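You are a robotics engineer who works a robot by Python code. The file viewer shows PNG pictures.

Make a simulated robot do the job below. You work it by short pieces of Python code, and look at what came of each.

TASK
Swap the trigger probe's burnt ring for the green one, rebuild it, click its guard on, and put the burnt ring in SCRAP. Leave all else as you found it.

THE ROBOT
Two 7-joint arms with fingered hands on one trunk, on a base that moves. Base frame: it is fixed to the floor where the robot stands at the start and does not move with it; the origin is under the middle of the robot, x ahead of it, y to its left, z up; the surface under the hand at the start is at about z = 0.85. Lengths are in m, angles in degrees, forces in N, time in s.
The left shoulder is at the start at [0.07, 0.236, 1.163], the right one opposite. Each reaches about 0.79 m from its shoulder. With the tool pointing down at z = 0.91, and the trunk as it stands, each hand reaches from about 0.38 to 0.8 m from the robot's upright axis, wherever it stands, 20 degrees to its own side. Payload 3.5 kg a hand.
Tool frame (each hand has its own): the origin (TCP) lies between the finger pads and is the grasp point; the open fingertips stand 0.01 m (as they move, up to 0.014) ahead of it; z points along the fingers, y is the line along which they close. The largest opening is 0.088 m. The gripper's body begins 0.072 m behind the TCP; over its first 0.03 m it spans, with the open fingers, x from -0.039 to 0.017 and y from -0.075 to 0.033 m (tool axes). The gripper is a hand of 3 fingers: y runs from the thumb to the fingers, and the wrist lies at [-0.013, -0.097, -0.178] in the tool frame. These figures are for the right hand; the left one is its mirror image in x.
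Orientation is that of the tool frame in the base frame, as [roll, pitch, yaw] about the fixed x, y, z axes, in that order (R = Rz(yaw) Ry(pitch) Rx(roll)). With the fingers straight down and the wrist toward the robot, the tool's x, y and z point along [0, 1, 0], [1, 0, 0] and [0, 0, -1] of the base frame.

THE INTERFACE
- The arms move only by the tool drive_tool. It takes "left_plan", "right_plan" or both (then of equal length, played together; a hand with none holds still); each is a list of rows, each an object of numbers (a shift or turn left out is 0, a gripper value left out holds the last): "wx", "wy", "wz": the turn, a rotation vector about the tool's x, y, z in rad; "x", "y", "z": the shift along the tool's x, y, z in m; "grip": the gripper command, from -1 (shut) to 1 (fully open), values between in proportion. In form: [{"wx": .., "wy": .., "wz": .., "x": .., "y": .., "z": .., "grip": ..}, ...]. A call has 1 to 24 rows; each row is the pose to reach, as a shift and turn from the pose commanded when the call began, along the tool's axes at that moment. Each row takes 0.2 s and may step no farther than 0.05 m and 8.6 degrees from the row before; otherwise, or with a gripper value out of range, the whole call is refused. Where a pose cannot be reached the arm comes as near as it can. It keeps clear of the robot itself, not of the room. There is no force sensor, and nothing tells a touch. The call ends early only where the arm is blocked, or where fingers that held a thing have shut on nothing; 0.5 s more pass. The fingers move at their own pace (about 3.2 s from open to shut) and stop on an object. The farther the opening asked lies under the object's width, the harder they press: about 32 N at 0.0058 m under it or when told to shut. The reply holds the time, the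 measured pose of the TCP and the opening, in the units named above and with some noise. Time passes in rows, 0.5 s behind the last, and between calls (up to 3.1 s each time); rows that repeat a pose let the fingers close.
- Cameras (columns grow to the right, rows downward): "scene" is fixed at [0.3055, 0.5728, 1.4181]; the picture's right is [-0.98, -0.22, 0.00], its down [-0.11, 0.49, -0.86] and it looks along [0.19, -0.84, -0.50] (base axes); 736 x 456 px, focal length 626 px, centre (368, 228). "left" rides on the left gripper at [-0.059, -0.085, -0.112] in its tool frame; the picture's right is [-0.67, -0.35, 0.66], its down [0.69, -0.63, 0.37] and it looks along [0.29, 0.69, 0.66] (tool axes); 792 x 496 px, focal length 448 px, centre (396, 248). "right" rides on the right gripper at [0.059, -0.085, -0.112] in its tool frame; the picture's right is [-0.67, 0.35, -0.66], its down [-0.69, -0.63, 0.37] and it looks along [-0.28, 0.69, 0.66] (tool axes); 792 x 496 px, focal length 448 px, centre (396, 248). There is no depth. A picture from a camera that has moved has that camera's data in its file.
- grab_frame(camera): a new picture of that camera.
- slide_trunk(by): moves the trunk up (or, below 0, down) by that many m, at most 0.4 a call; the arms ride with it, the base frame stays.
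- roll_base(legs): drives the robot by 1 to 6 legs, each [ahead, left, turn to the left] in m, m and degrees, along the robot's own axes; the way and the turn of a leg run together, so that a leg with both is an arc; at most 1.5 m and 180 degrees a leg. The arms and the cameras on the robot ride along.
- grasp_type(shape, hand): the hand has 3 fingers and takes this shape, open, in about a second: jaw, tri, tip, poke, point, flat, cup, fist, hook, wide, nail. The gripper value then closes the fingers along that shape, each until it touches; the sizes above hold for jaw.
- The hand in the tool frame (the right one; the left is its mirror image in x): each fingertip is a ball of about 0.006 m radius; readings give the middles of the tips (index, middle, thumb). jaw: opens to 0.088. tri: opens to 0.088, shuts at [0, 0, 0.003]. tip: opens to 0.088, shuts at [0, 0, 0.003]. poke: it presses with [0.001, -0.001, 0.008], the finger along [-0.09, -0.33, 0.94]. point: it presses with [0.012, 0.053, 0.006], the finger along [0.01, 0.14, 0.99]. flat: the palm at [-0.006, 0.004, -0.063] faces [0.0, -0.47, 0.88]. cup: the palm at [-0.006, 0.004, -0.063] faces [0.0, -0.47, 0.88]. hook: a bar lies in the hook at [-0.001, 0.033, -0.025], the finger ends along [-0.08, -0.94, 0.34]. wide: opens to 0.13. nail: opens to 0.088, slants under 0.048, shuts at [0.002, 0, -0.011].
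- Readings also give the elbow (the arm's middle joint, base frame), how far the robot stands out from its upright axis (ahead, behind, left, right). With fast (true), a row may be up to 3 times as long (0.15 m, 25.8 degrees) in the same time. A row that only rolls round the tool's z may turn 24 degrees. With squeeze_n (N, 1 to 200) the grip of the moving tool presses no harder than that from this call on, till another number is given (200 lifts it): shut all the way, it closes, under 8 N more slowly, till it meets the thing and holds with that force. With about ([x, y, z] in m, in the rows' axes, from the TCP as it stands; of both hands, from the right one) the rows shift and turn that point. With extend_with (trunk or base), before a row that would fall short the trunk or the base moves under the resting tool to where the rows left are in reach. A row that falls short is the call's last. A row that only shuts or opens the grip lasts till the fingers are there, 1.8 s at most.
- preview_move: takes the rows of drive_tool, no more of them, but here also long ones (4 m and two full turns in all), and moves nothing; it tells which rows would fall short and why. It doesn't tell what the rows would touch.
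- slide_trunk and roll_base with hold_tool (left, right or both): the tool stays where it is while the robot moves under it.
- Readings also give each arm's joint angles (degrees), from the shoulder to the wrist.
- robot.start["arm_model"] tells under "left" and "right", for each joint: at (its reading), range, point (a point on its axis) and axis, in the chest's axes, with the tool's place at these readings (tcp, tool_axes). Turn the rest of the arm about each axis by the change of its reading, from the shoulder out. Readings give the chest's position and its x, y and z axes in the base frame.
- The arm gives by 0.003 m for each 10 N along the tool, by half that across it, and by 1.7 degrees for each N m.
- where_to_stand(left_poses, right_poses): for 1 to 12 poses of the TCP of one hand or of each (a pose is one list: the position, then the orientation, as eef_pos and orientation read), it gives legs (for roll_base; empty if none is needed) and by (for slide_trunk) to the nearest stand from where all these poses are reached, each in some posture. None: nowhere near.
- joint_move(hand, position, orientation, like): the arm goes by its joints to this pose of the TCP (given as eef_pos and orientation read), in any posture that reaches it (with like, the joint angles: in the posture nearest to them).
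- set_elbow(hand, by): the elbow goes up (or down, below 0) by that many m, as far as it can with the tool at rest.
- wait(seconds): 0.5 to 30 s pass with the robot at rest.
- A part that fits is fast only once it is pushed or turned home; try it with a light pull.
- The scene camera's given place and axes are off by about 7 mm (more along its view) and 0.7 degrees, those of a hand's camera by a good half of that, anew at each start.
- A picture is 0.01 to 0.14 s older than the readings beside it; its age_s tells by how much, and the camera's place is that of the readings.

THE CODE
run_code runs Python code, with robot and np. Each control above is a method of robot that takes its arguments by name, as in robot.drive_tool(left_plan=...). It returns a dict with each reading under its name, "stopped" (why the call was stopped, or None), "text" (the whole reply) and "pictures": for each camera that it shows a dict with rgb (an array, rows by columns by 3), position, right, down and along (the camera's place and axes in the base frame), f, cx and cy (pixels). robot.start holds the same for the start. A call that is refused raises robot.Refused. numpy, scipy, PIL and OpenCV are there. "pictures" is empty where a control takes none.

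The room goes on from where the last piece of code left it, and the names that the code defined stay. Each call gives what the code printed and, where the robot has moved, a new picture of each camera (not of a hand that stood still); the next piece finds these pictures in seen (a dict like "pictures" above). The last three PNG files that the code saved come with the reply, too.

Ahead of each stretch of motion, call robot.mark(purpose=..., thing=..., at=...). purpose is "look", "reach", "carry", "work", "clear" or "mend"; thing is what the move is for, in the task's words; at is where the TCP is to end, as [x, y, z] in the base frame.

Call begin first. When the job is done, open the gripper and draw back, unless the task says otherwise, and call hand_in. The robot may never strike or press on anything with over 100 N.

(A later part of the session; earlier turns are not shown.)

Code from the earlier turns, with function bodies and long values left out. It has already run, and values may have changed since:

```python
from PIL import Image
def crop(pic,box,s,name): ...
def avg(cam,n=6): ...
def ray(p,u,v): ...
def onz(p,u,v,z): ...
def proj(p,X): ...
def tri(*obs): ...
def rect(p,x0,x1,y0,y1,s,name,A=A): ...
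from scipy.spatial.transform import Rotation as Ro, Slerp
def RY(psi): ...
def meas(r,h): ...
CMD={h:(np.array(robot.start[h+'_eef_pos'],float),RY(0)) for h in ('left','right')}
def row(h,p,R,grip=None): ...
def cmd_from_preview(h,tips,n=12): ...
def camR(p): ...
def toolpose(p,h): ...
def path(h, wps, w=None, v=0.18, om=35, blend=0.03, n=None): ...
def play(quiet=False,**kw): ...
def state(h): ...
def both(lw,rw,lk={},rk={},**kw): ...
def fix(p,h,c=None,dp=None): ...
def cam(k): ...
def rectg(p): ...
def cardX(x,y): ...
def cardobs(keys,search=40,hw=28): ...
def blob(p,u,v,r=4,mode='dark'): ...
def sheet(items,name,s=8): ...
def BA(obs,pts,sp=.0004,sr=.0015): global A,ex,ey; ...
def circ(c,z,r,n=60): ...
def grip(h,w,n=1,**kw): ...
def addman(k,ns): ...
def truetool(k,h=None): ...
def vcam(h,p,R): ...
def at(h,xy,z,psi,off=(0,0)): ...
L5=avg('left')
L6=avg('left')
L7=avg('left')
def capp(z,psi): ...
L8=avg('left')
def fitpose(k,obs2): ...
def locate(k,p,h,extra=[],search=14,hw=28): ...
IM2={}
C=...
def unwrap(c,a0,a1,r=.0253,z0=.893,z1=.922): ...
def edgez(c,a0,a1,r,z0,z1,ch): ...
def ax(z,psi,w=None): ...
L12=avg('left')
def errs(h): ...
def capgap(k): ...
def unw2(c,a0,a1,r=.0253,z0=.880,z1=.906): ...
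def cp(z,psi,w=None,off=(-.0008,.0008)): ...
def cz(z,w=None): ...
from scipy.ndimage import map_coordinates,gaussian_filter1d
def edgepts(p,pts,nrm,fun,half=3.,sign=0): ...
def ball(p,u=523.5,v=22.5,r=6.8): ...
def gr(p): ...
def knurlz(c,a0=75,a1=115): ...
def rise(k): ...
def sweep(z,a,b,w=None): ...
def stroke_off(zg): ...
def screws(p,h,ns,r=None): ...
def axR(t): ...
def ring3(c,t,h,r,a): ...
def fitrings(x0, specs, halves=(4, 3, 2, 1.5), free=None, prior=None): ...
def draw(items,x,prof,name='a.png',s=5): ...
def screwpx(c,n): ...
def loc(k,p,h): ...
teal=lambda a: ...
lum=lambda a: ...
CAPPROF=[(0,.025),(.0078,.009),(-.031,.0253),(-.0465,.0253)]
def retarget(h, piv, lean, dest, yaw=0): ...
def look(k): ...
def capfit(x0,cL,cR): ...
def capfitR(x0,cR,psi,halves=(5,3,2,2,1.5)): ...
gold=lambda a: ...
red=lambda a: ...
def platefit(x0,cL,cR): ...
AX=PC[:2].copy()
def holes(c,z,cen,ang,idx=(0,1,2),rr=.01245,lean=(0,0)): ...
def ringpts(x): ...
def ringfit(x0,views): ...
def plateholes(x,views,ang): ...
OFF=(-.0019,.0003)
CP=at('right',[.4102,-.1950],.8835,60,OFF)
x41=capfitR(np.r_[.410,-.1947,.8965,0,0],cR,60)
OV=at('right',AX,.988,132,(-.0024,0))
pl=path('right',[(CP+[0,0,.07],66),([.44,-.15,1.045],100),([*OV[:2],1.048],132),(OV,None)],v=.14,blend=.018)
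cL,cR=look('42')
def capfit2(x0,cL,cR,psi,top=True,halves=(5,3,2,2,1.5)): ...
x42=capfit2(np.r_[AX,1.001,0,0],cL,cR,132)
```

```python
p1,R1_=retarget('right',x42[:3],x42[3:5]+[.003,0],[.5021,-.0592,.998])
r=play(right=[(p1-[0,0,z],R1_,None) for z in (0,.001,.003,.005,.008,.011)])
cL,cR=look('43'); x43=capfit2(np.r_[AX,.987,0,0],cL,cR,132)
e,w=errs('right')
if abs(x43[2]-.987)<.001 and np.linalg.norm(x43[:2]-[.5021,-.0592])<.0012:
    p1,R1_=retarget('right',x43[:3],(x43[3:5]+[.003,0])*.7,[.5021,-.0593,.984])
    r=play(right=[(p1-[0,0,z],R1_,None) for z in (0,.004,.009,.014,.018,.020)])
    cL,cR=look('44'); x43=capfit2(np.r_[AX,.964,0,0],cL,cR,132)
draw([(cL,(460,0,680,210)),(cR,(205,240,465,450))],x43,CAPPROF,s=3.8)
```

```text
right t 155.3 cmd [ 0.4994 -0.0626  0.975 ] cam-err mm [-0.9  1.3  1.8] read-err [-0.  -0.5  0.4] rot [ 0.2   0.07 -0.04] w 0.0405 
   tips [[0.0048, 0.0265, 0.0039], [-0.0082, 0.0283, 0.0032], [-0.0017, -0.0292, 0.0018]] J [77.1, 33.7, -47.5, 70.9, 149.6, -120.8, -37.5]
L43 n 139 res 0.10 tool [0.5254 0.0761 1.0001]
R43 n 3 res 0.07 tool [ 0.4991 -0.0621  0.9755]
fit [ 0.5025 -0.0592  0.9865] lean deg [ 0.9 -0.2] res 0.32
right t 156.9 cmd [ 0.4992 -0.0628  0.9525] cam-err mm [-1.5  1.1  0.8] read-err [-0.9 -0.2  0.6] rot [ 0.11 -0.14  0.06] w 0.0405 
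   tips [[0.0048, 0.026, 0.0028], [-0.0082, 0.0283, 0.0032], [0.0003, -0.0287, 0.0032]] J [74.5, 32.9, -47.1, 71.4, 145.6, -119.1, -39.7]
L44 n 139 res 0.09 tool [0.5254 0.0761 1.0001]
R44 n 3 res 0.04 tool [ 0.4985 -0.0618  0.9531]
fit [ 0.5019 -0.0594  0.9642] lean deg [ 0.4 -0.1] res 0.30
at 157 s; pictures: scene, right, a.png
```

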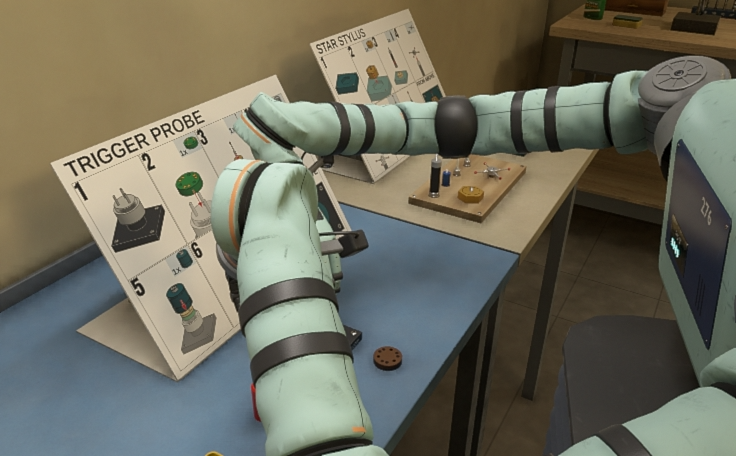

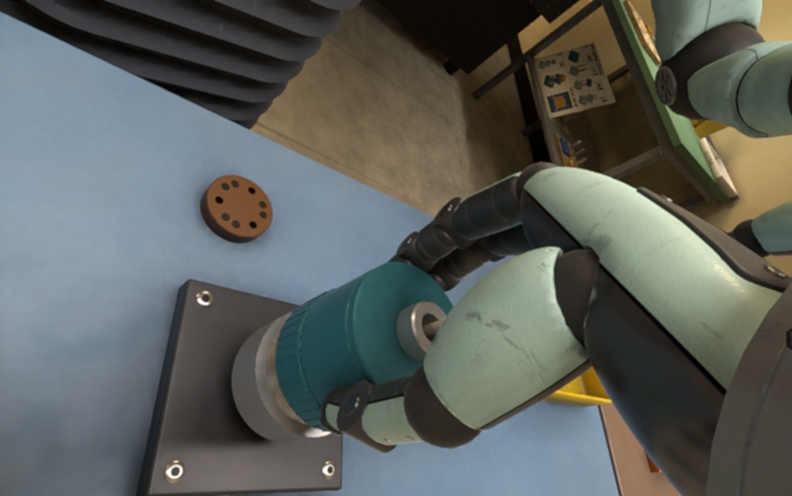

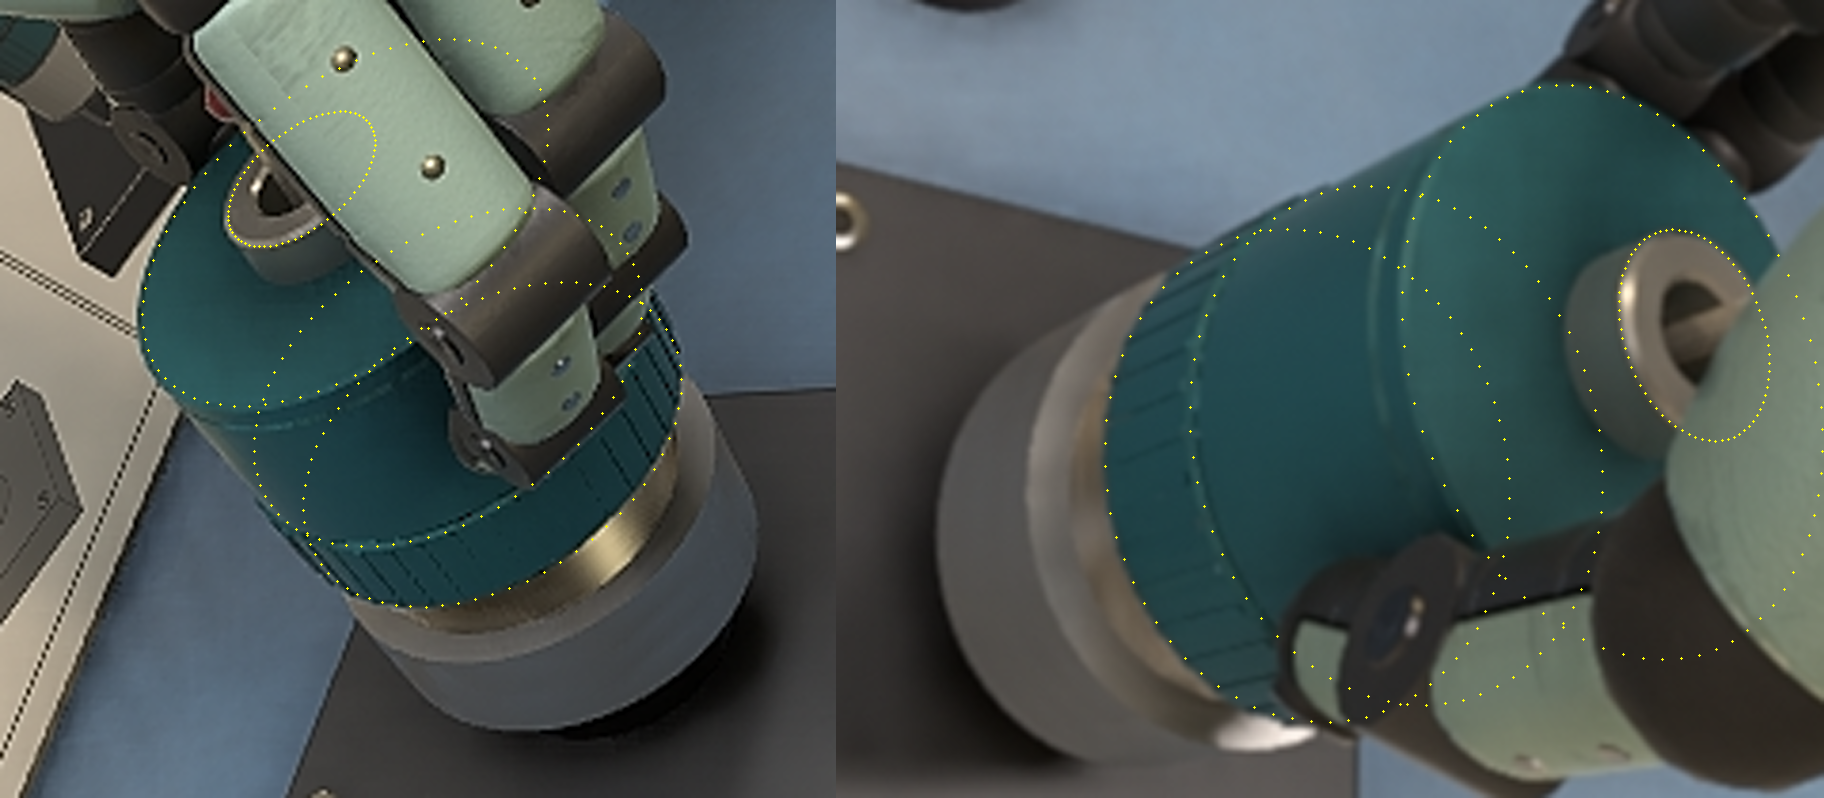

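```python
p1,R1_=retarget('right',x43[:3],x43[3:5]*.8,[.5021,-.0595,x43[2]])
r=play(right=[(p1-[0,0,z],R1_,None) for z in (.002,.0045,.007,.0095,.0115,.0132)])
cL,cR=look('45'); x45=capfit2(np.r_[AX,.9526,0,0],cL,cR,132)
draw([(cL,(460,0,680,210)),(cR,(205,240,465,450))],x45,CAPPROF,s=3.8)
```

```text
right t 158.5 cmd [ 0.4995 -0.0629  0.9393] cam-err mm [-0.6 -0.2  2.1] read-err [-0.1  0.1  2.3] rot [0.29 0.24 0.  ] w 0.0405 
   tips [[0.0048, 0.026, 0.0028], [-0.0082, 0.0283, 0.0032], [0.0003, -0.0287, 0.0032]] J [73.3, 32.2, -47.0, 70.8, 144.0, -118.5, -41.1]
L45 n 137 res 0.10 tool [0.5252 0.0762 1.0003]
R45 n 3 res 0.04 tool [ 0.4988 -0.0619  0.9408]
fit [ 0.502  -0.0596  0.9524] lean deg [-0.2 -0.2] res 0.34
at 158 s; pictures: scene, right, a.png
```

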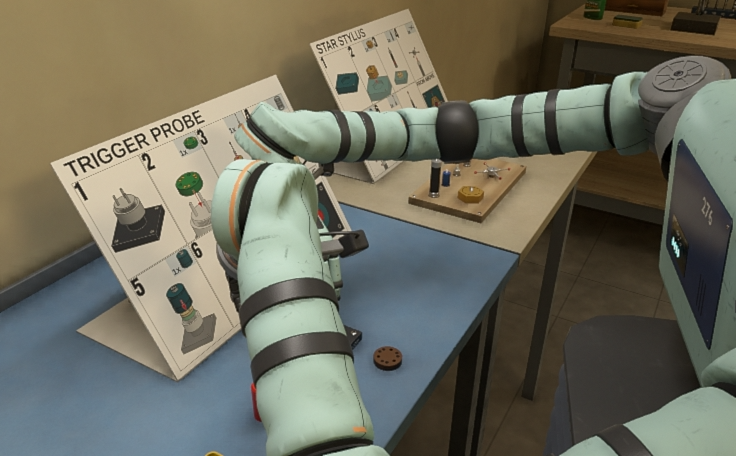

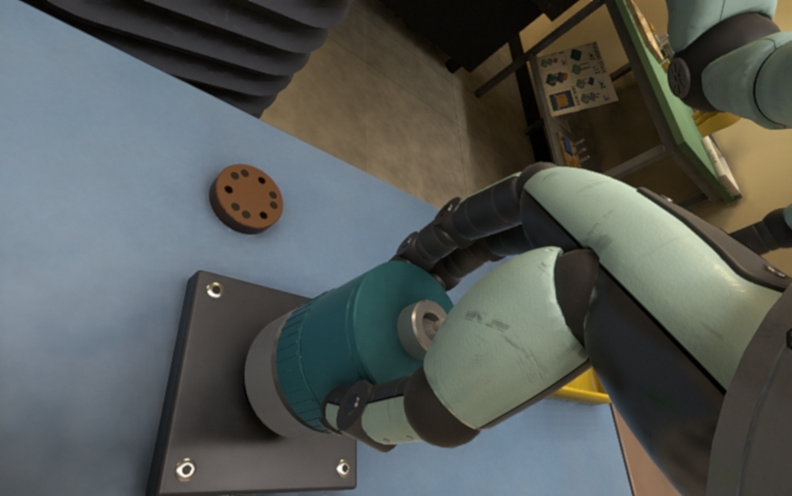

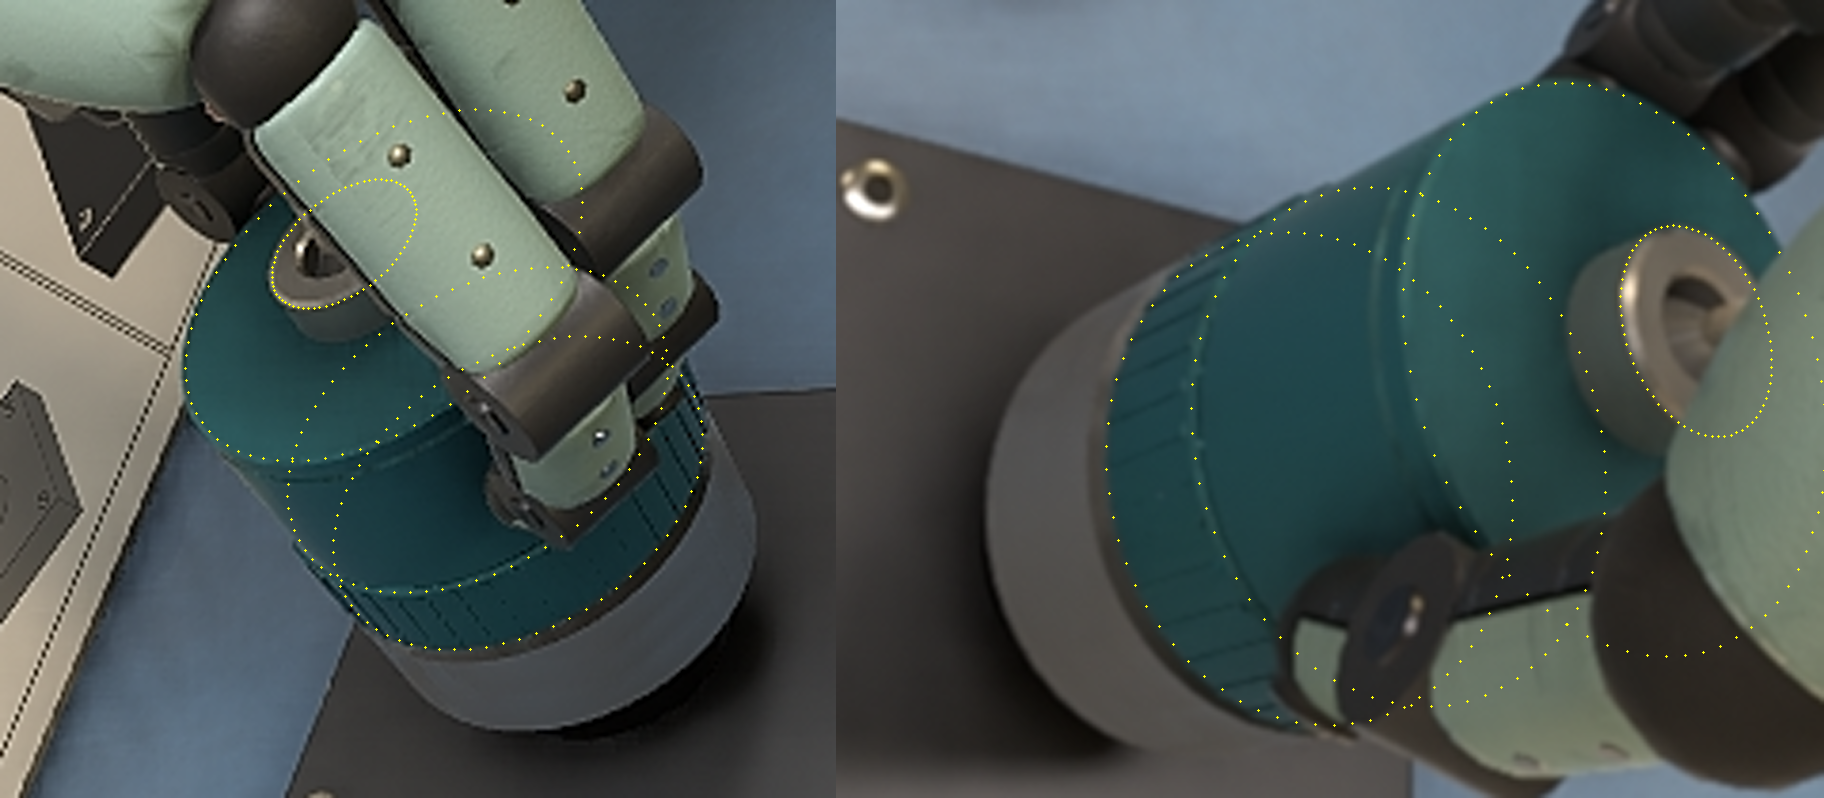

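```python
c5=loc('L5c',L5,'left')
def riseof(c): return np.mean([knurlz(c,a,b)-knurlz(c5,a,b) for a,b in ((85,120),(110,145))])
print('check',[round(riseof(loc('t',p,'left')),2) for p in (L6,L7,L12)])
p1,R1_=CMD['right'];AXR=np.array([.5025,-.0602]);pl=[]
wt=np.ones(18);wt[0]=wt[-1]=.5
for s in np.cumsum(wt)/wt.sum():
    Q=Ro.from_euler('z',-137*s,degrees=True).as_matrix(); a3=np.r_[AXR,0]
    pl.append((a3+Q@(p1-a3)-[0,0,.0004*s],Q@R1_,None))
robot.mark(purpose='work',thing='probe cap',at=pl[-1][0].tolist())
r=play(right=pl); ON=137
cL,cR=look('46'); print('rise',riseof(cL))
sheet([(cL,(480,0,740,260),[]),(cR,(200,220,460,480),[])],'a.png',3.5)
```

```text
L5c n 130 res 0.07 tool [0.525  0.0757 1.0005]
t n 135 res 0.08 tool [0.5249 0.0757 1.0003]
t n 135 res 0.07 tool [0.5259 0.0751 1.    ]
t n 137 res 0.08 tool [0.5249 0.0758 1.0007]
check [np.float64(-0.04), np.float64(-0.02), np.float64(0.31)]
right t 162.6 cmd [ 0.5029 -0.0562  0.9389] cam-err mm [-0.2 -0.1  1.5] read-err [-0.3  1.5  1. ] rot [-0.13 -0.02 -0.14] w 0.0409 
   tips [[0.0048, 0.026, 0.0028], [-0.0093, 0.0284, 0.0031], [-0.0005, -0.0294, 0.0012]] J [70.7, 36.5, -57.8, 111.5, 79.3, -123.0, 123.9]
L46 n 133 res 0.08 tool [0.5255 0.0763 0.9999]
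R46 n 89 res 0.15 tool [ 0.5024 -0.0558  0.9406]
rise 2.640000000002601
at 163 s; pictures: scene, right, a.png
```

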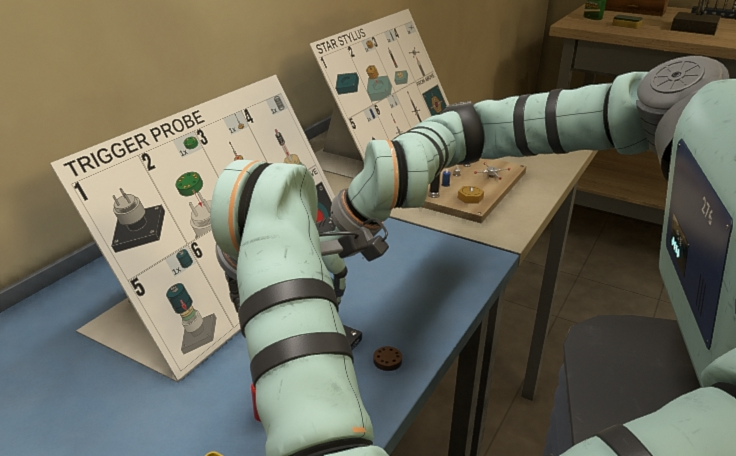

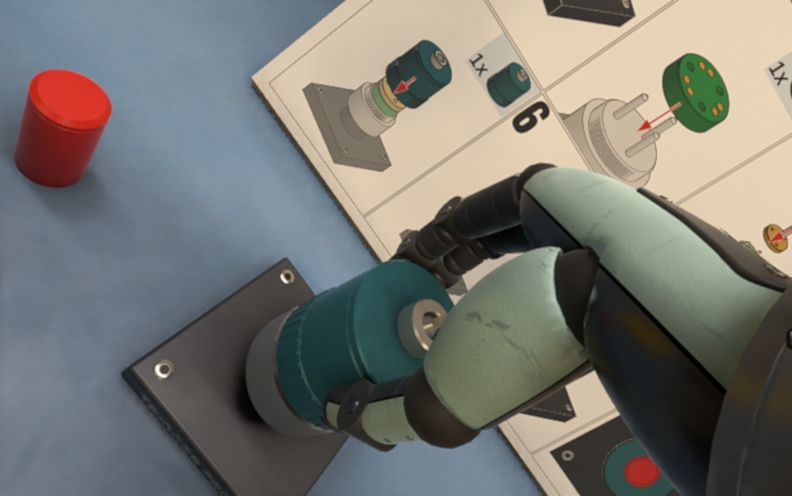

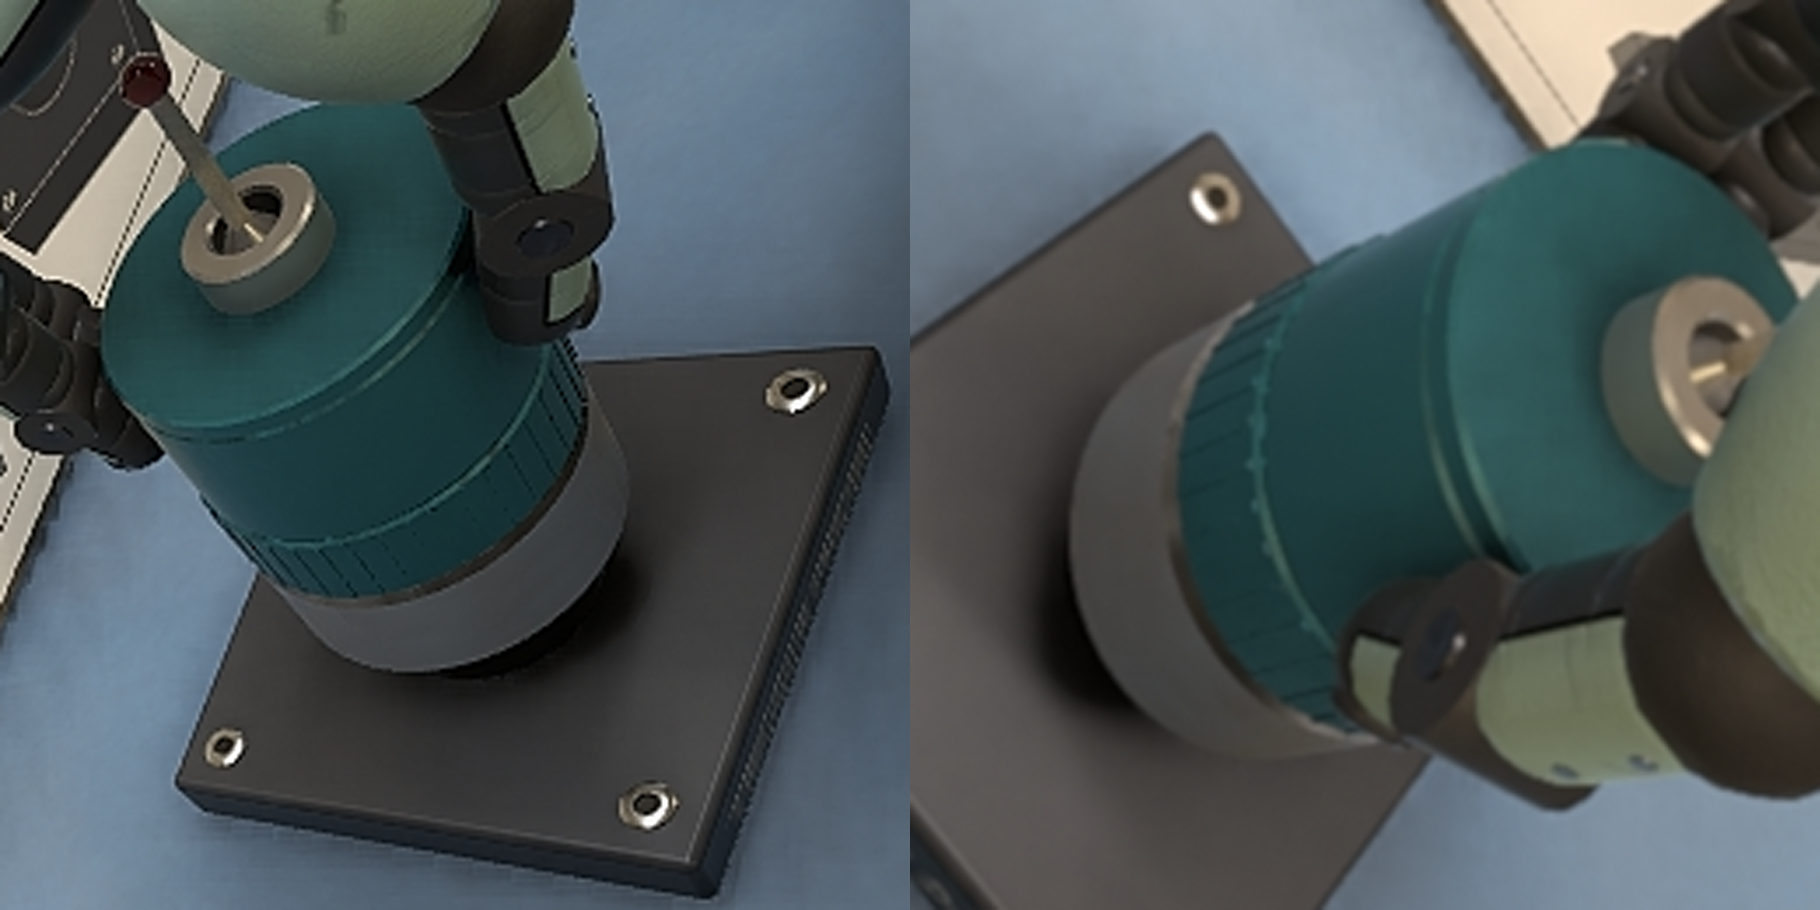

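```python
AXR=np.array([.5025,-.0600]); last=2.64
def stroke_on(zg,a0=138,a1=-5,sq=16):
    p0,Rc=CMD['right']
    return play(right=[(p0+[0,0,.001],Rc,None),(p0+[0,0,.001],Rc,.062),ax(zg,0,.062)]+sweep(zg,0,a0,.062)+[ax(zg,a0,0.),ax(zg-.001,a0-5,0.)]+sweep(zg-.001,a0-5,a1,0.),squeeze_n=sq)
for i in range(6):
    zg=.9365+last*1e-3
    robot.mark(purpose='work',thing='probe cap',at=[*AXR,zg-.001])
    r=stroke_on(zg); ON+=143
    cL=loc('L47_%d'%i,avg('left'),'left'); now=riseof(cL); print(ON,'rise %.2f'%now,'expected %.2f'%(3-ON/360))
    step=last-now; last=now
    if not .2<step<.6 or r['stopped']: break
R47=avg('right')
sheet([(cL,(480,0,740,260),[]),(R47,(200,220,460,480),[])],'a.png',3.5)
```

```text
right t 169.3 cmd [ 0.5025 -0.06    0.9381] cam-err mm [ 1.9 -0.2  0.8] read-err [ 0.3 -0.7  0.3] rot [0.02 0.1  0.1 ] w 0.0411 
   tips [[0.0055, 0.0268, 0.0025], [-0.0086, 0.0254, 0.0047], [-0.001, -0.0298, 0.0036]] J [71.0, 38.4, -58.7, 112.2, 78.9, -119.9, 122.9]
L47_0 n 137 res 0.09 tool [0.5257 0.0757 0.9998]
280 rise 2.21 expected 2.22
right t 175.9 cmd [ 0.5025 -0.06    0.9377] cam-err mm [-0.5 -0.5  0.9] read-err [-0.2 -0.1  0.3] rot [ 0.21 -0.23 -0.09] w 0.0416 
   tips [[0.0038, 0.0281, 0.0034], [-0.0091, 0.0265, 0.0019], [0.0022, -0.0291, 0.0034]] J [72.8, 39.5, -61.3, 112.4, 78.6, -117.5, 123.9]
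L47_1 n 138 res 0.08 tool [0.5254 0.0755 1.    ]
423 rise 1.80 expected 1.82
right t 182.6 cmd [ 0.5025 -0.06    0.9373] cam-err mm [0.4 0.5 1. ] read-err [ 1.2 -1.1  0.7] rot [ 0.05 -0.25  0.33] w 0.0412 
   tips [[0.0057, 0.0267, 0.0029], [-0.009, 0.0266, 0.0042], [0.0004, -0.0313, 0.0032]] J [74.6, 40.5, -63.2, 112.6, 78.8, -115.5, 123.9]
L47_2 n 139 res 0.08 tool [0.5258 0.0757 0.9999]
566 rise 1.45 expected 1.43
right t 189.3 cmd [ 0.5025 -0.06    0.937 ] cam-err mm [ 0.4 -0.1  0.9] read-err [-0.1 -0.6 -0.1] rot [ 0.07 -0.13  0.07] w 0.0419 
   tips [[0.0057, 0.0267, 0.0029], [-0.0098, 0.0268, 0.0032], [-0.0003, -0.0298, 0.003]] J [75.9, 41.1, -64.8, 112.6, 79.3, -114.2, 124.6]
L47_3 n 139 res 0.09 tool [0.5257 0.0758 0.9998]
709 rise 0.99 expected 1.03
right t 196.1 cmd [ 0.5025 -0.06    0.9365] cam-err mm [-0.4  2.9  1.4] read-err [ 0.4 -0.5  0.2] rot [-0.09 -0.14  0.07] w 0.0419 
   tips [[0.0057, 0.0267, 0.0029], [-0.0099, 0.0263, 0.0032], [-0.0001, -0.0297, 0.0025]] J [78.2, 41.8, -67.5, 112.5, 79.6, -112.2, 125.2]
L47_4 n 141 res 0.09 tool [0.5256 0.076  1.0001]
852 rise 0.66 expected 0.63
right t 202.8 cmd [ 0.5025 -0.06    0.9362] cam-err mm [0.9 1.7 0.4] read-err [1.3 0.5 0.1] rot [ 0.29 -0.21  0.05] w 0.0423 
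   tips [[0.0061, 0.0271, 0.0033], [-0.0091, 0.027, 0.0027], [-0.0003, -0.0286, 0.0035]] J [79.3, 42.5, -69.0, 112.7, 79.1, -110.2, 125.6]
L47_5 n 139 res 0.09 tool [0.5255 0.0759 0.9999]
995 rise 0.21 expected 0.24
at 203 s; pictures: scene, right, a.png
```

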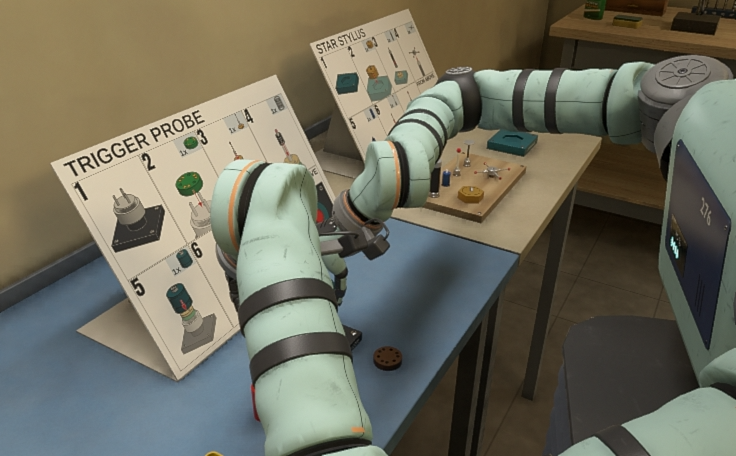

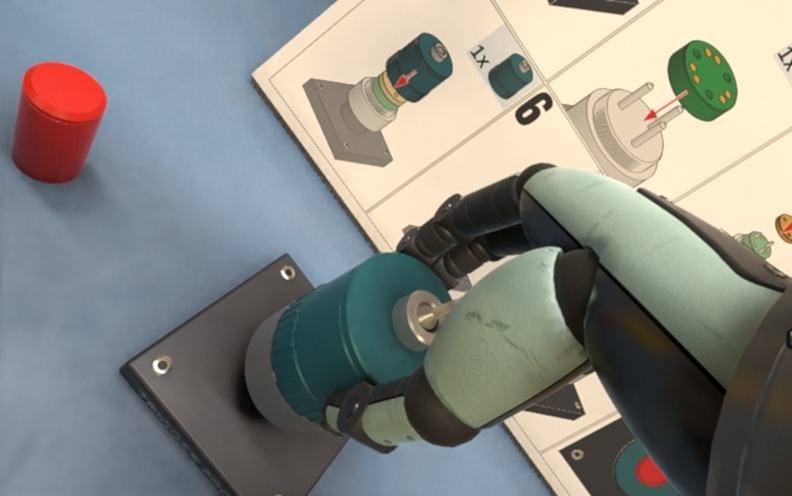

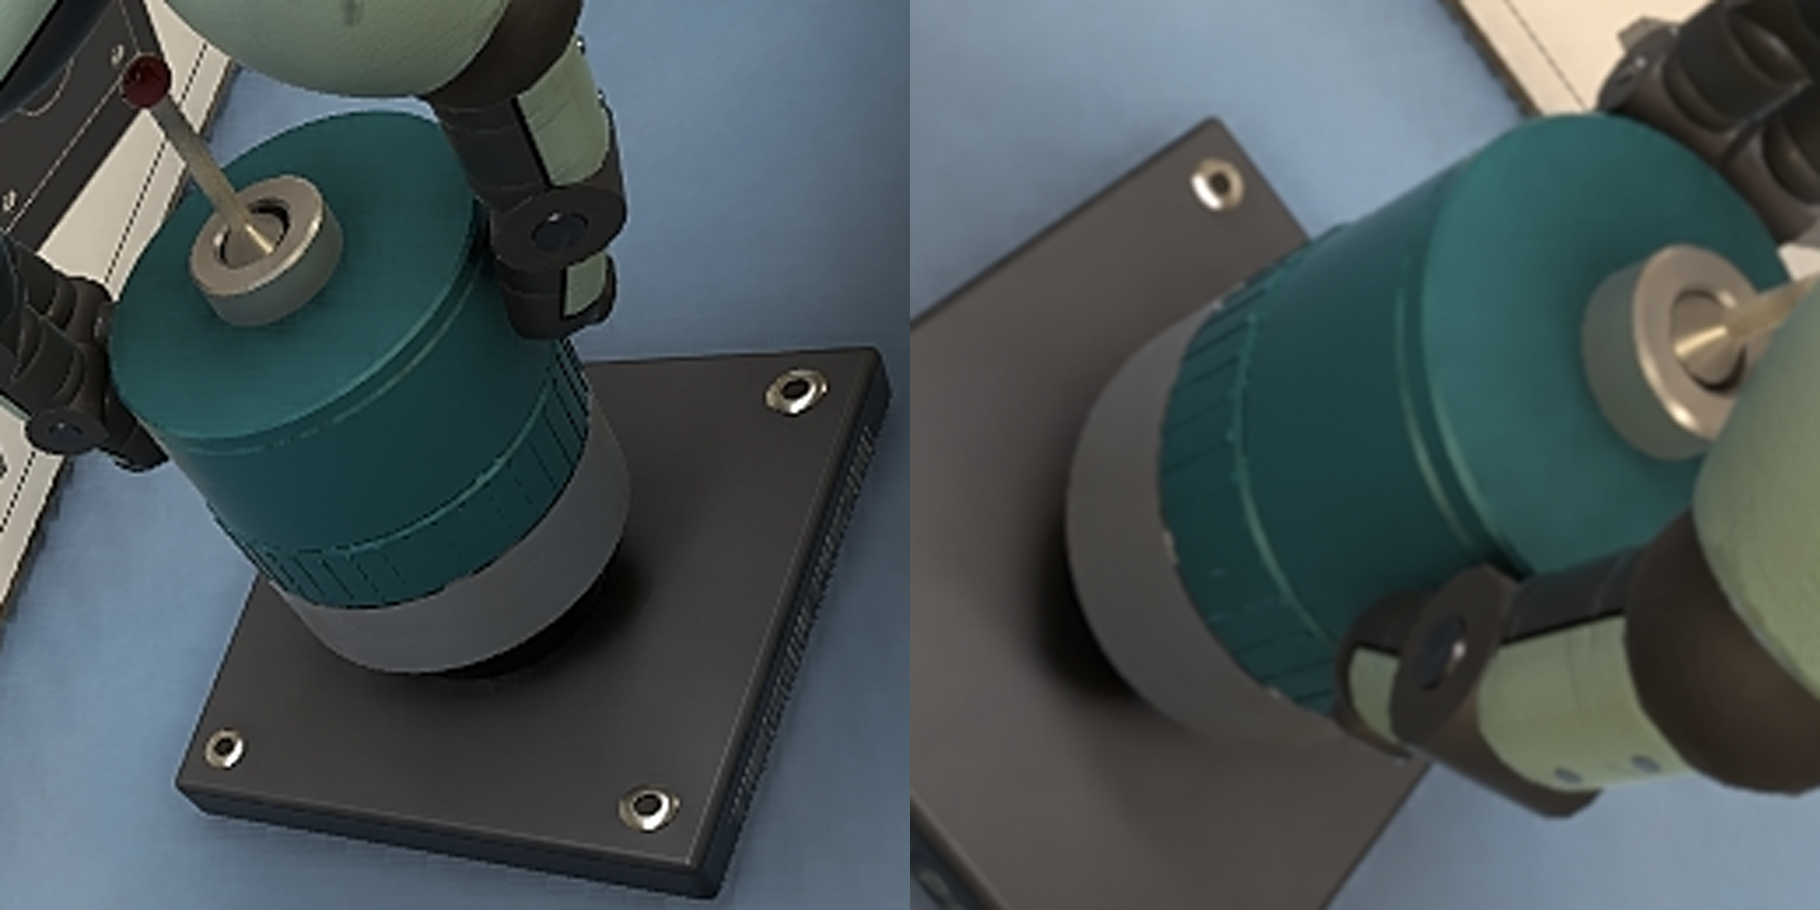

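```python
zg=.9367; p0,Rc=CMD['right']
robot.mark(purpose='work',thing='probe cap',at=[*AXR,zg-.001])
r=play(right=[(p0+[0,0,.001],Rc,None),(p0+[0,0,.001],Rc,.062),ax(zg,0,.062)]+sweep(zg,0,130,.062)+[ax(zg,130,0.),ax(zg-.001,125,0.)]+[ax(zg-.001,a,0.) for a in (112,94,77,63,53,46,40,35)],squeeze_n=25)
cL,cR=look('48'); print('rise %.2f'%riseof(cL))
sheet([(cL,(480,0,740,260),[]),(cR,(200,220,460,480),[])],'a.png',3.5)
Image.fromarray(np.vstack([unwrap(c,45,185) for c in (c5,C['L47_5'],cL)])).save('b.png')
```

```text
right t 209.5 cmd [ 0.5025 -0.06    0.9357] cam-err mm [-1.2  1.6 -0.7] read-err [0.1 0.6 1. ] rot [0.12 0.08 0.53] w 0.0375 
   tips [[0.0061, 0.0271, 0.0033], [-0.0091, 0.027, 0.0027], [-0.0034, -0.0289, 0.0017]] J [73.6, 51.0, -64.0, 111.9, 76.5, -74.8, 65.4]
L48 n 123 res 0.08 tool [0.5254 0.0764 1.0001]
R48 n 14 res 0.13 tool [ 0.5021 -0.0588  0.9361]
rise 0.07
at 209 s; pictures: scene, right, a.png, b.png
```

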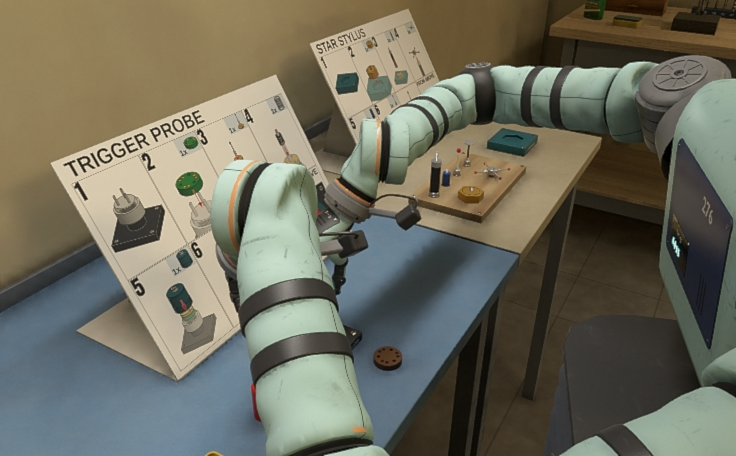

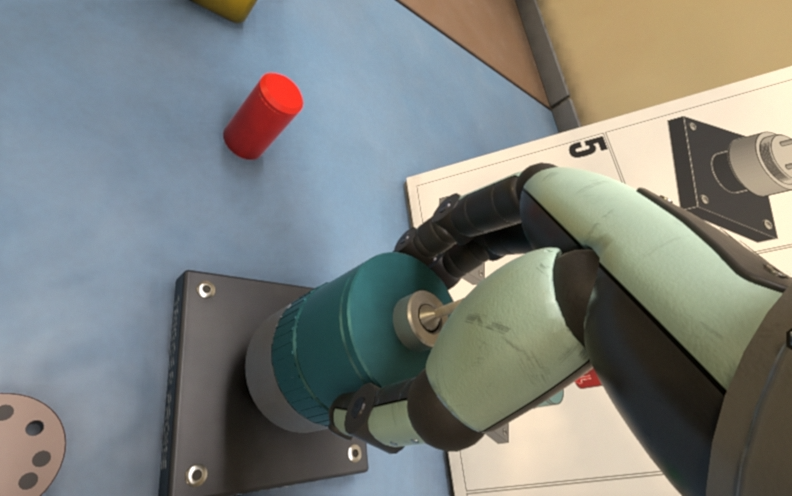

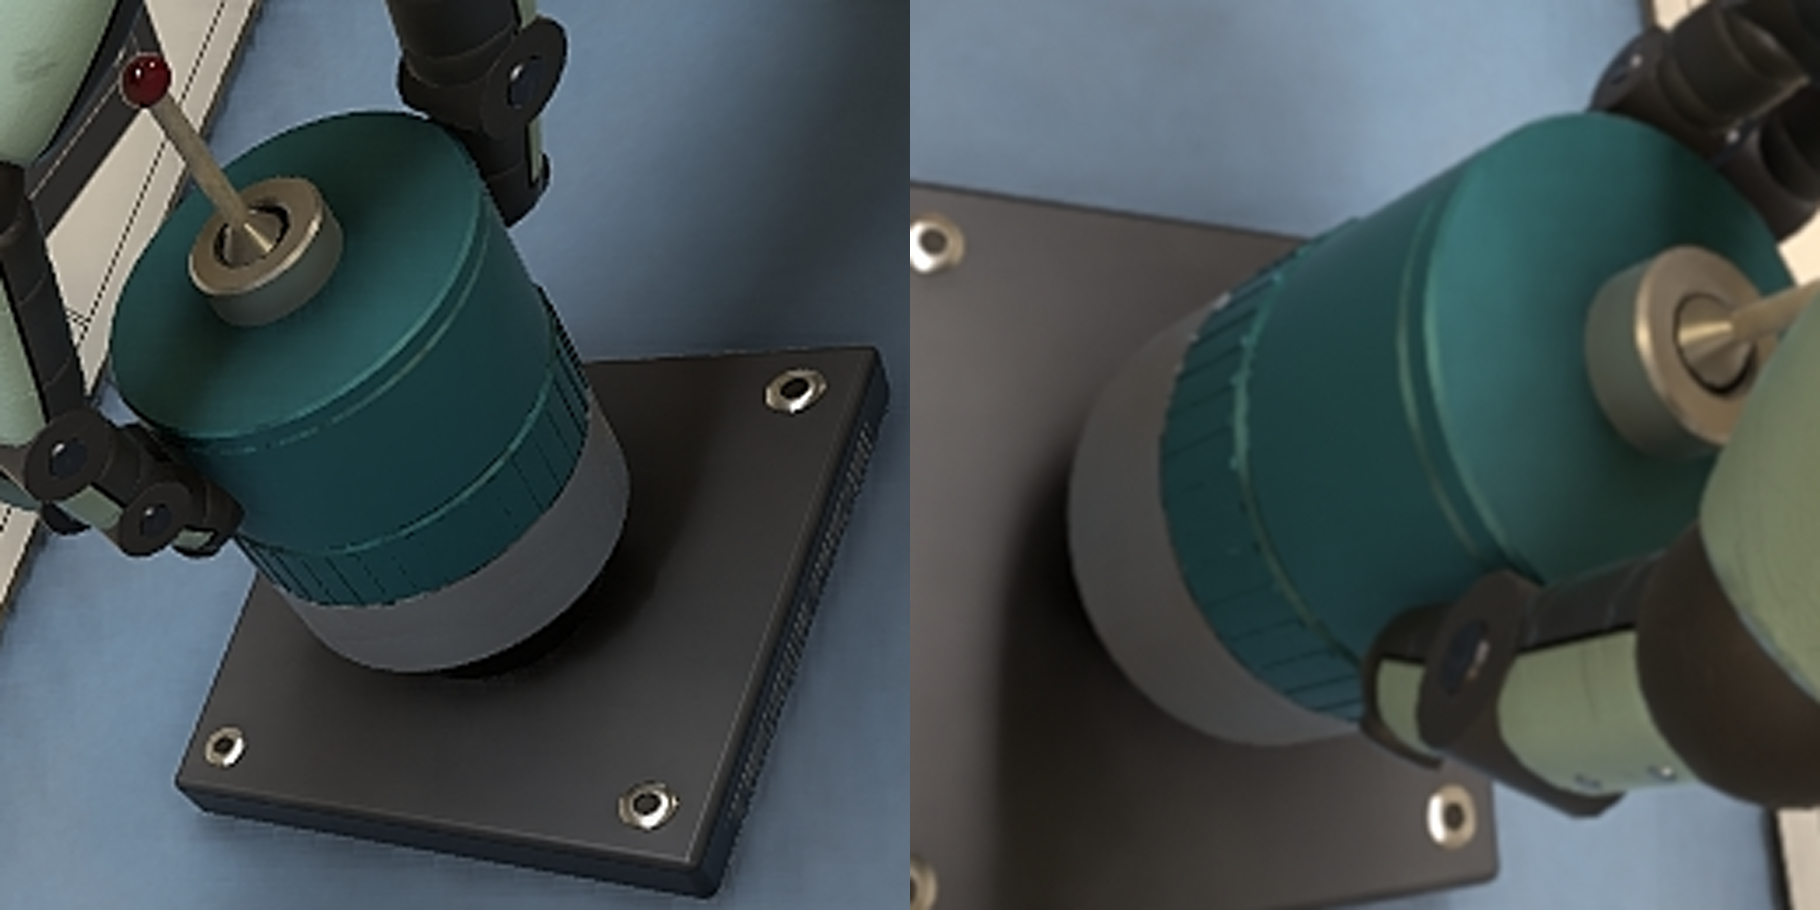

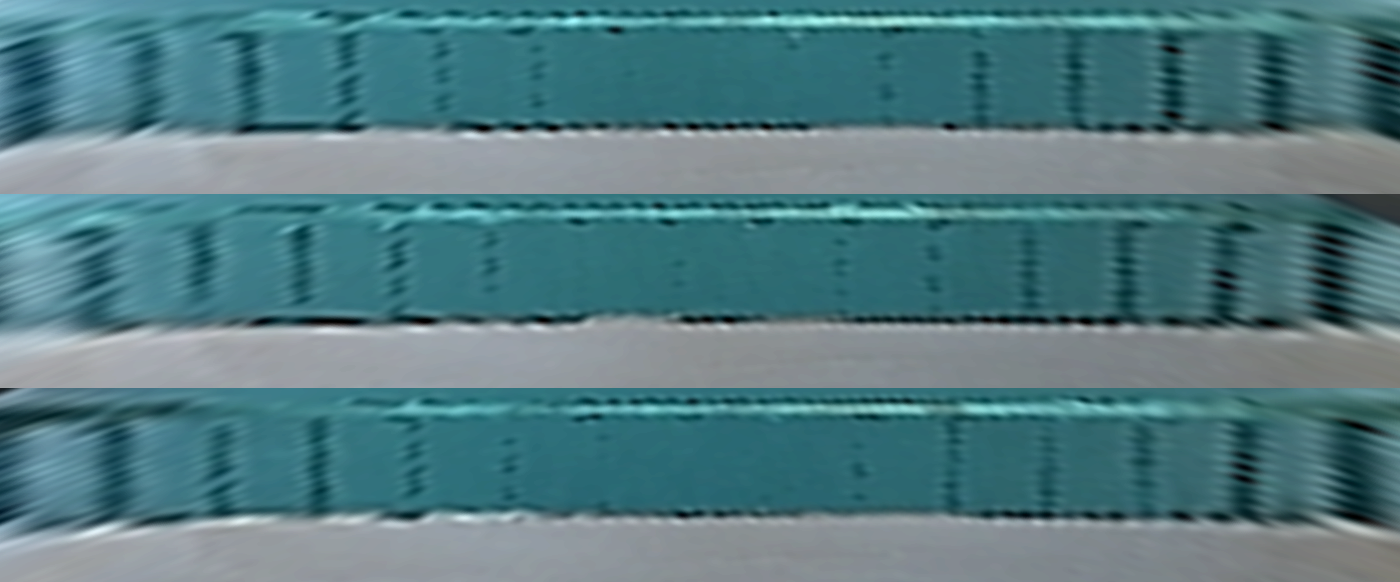

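```python
r=play(right=[ax(zg-.001,a,0.) for a in (31,26,22)])
cL,cR=look('49'); print('rise %.2f'%riseof(cL))
Image.fromarray(np.vstack([unwrap(c,45,185) for c in (c5,C['L48'],cL)])).save('b.png')
sheet([(C['R48'],(200,220,460,480),[]),(cR,(200,220,460,480),[])],'a.png',3.2)
```

```text
right t 210.6 cmd [ 0.5025 -0.06    0.9357] cam-err mm [-1.6  1.9  1.3] read-err [ 0.1  2.5 -0.2] rot [ 0.2  -0.12  1.28] w 0.0369 
   tips [[0.0075, 0.0256, 0.0019], [-0.0091, 0.0279, 0.0031], [-0.0045, -0.0289, 0.0021]] J [75.0, 49.2, -65.7, 113.9, 73.1, -84.2, 85.0]
L49 n 125 res 0.11 tool [0.5255 0.0775 1.0001]
R49 n 46 res 0.20 tool [ 0.5008 -0.057   0.9363]
rise 0.09
at 211 s; pictures: scene, right, b.png, a.png
```

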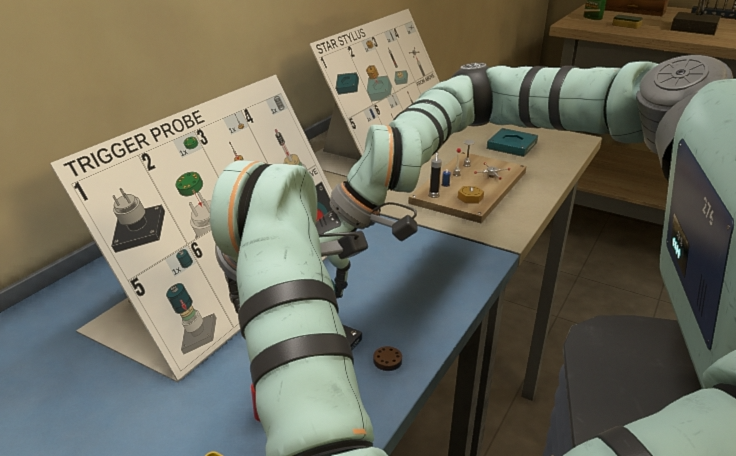

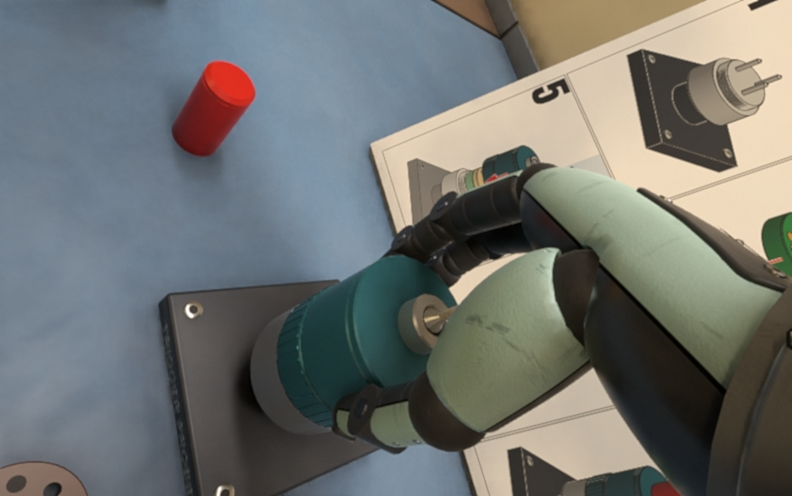

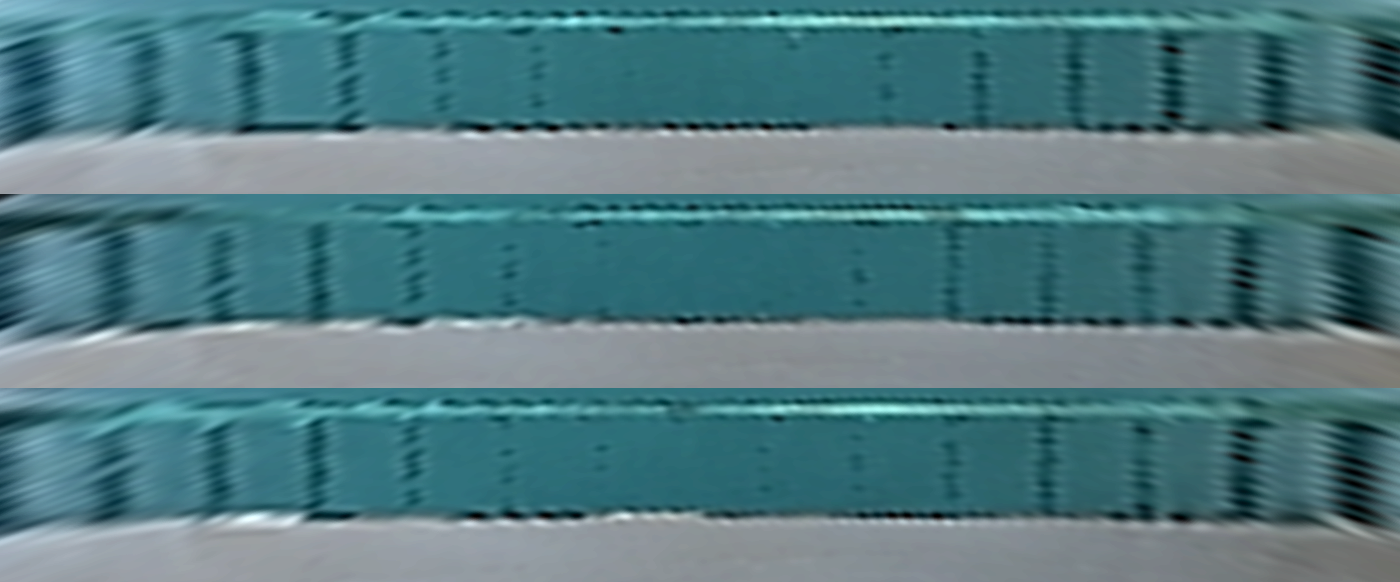

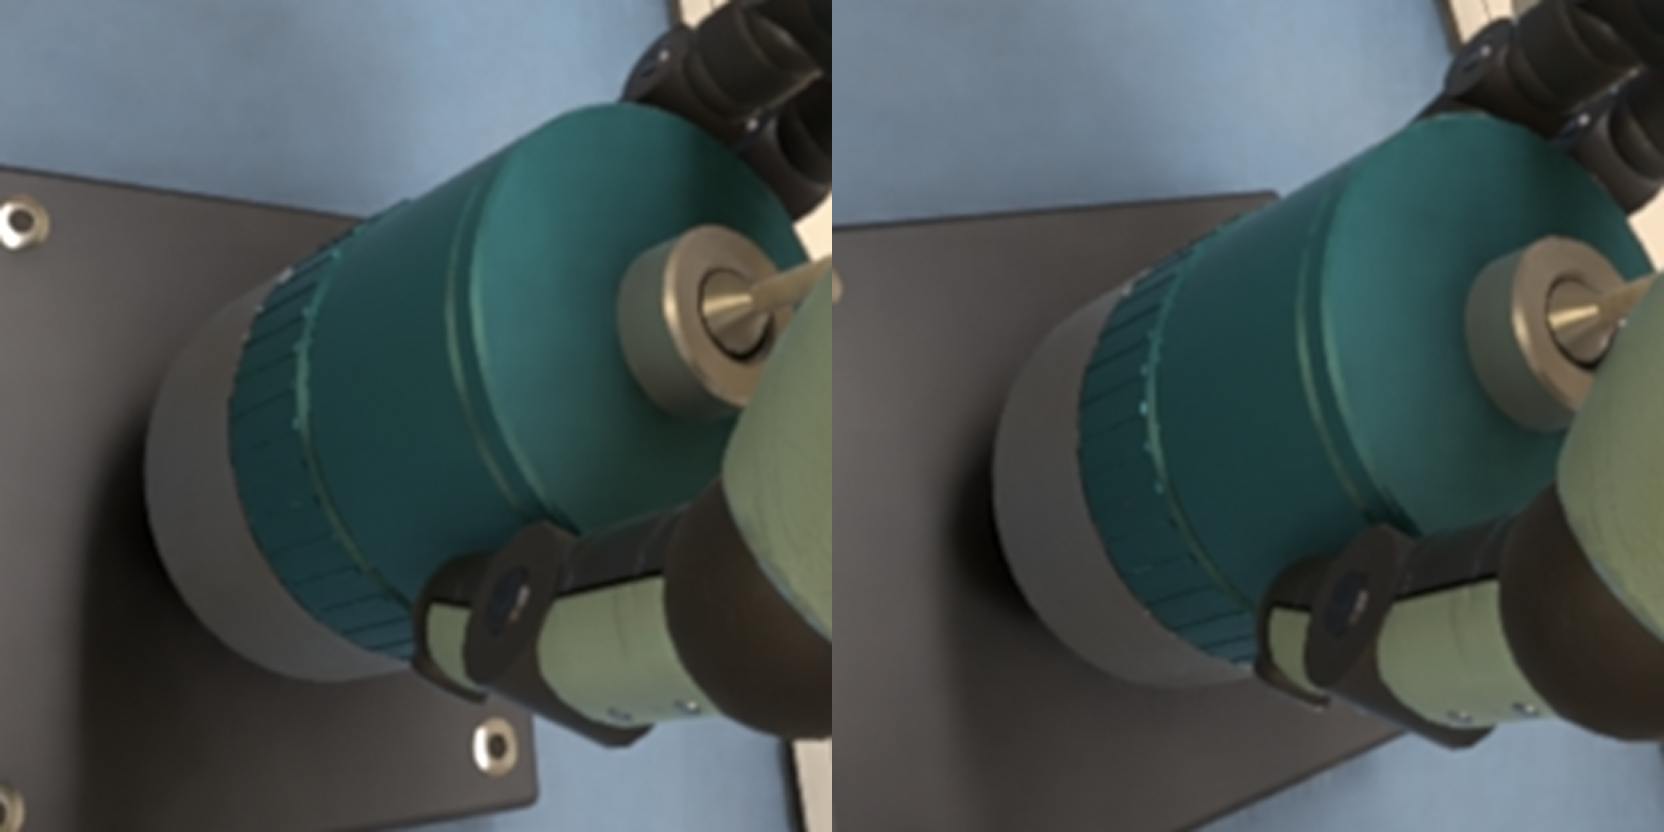

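```python
def zprof(c,a0,a1,r,z0,z1):
    a=np.radians(np.arange(a0,a1,.1));z=np.arange(z0,z1,.00001)
    X=np.stack(np.broadcast_arrays(AX[0]+r*np.cos(a)[None],AX[1]+r*np.sin(a)[None],z[:,None]),-1); uv=proj(c,X)-.5
    return np.stack([gaussian_filter1d(map_coordinates(c['rgb'][...,ch].astype(float),[uv[...,1],uv[...,0]],order=1).mean(1),25,order=1,mode='nearest') for ch in range(3)],1)
def zshift(c,ref,*a):
    p,q=zprof(c,*a),zprof(ref,*a); s=np.arange(-70,71)
    return s[np.argmax([(np.roll(p,-k,0)[80:-80]*q[80:-80]).sum() for k in s])]*.01
c6=loc('L6c',L6,'left');c7=loc('L7c',L7,'left');c8=loc('L8c',L8,'left');c12=loc('L12c',L12,'left')
for n,c in (('L5 0deg',c5),('L7 0deg',c7),('L8 30deg',c8),('L12 95deg',c12),('L47',C['L47_5']),('L48',C['L48']),('L49',C['L49'])):
    b=zshift(c,c6,80,150,.0253,.878,.886); 
    v=np.array([zshift(c,c6,85,150,.0253,.915,.922),zshift(c,c6,85,150,.0250,.943,.953),zshift(c,c6,70,160,.009,.946,.953),zshift(c,c6,70,160,.009,.954,.960)])
    t=zshift(c,c6,80,150,.0253,.899,.907)
    print(n,'body',b,t,'cap',v,'mean rel %.2f'%(v.mean()-(b+t)/2))
```

```text
L6c n 135 res 0.08 tool [0.5249 0.0757 1.0003]
L7c n 135 res 0.07 tool [0.5259 0.0751 1.    ]
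L8c n 124 res 0.07 tool [0.5251 0.0752 1.0005]
L12c n 137 res 0.08 tool [0.5249 0.0758 1.0007]
L5 0deg body -0.08 -0.06 cap [-0.03  0.02  0.03  0.03] mean rel 0.08
L7 0deg body -0.04 -0.03 cap [0.   0.02 0.04 0.02] mean rel 0.06
L8 30deg body -0.04 0.01 cap [0.1  0.14 0.14 0.16] mean rel 0.15
L12 95deg body -0.11 -0.03 cap [0.26 0.35 0.37 0.39] mean rel 0.41
L47 body -0.01 -0.01 cap [0.26 0.3  0.28 0.31] mean rel 0.30
L48 body -0.1 0.16 cap [0.02 0.13 0.13 0.16] mean rel 0.08
L49 body -0.21 -0.1 cap [-0.05  0.1   0.1   0.12] mean rel 0.22
at 211 s; pictures: none, as the robot has not moved
```

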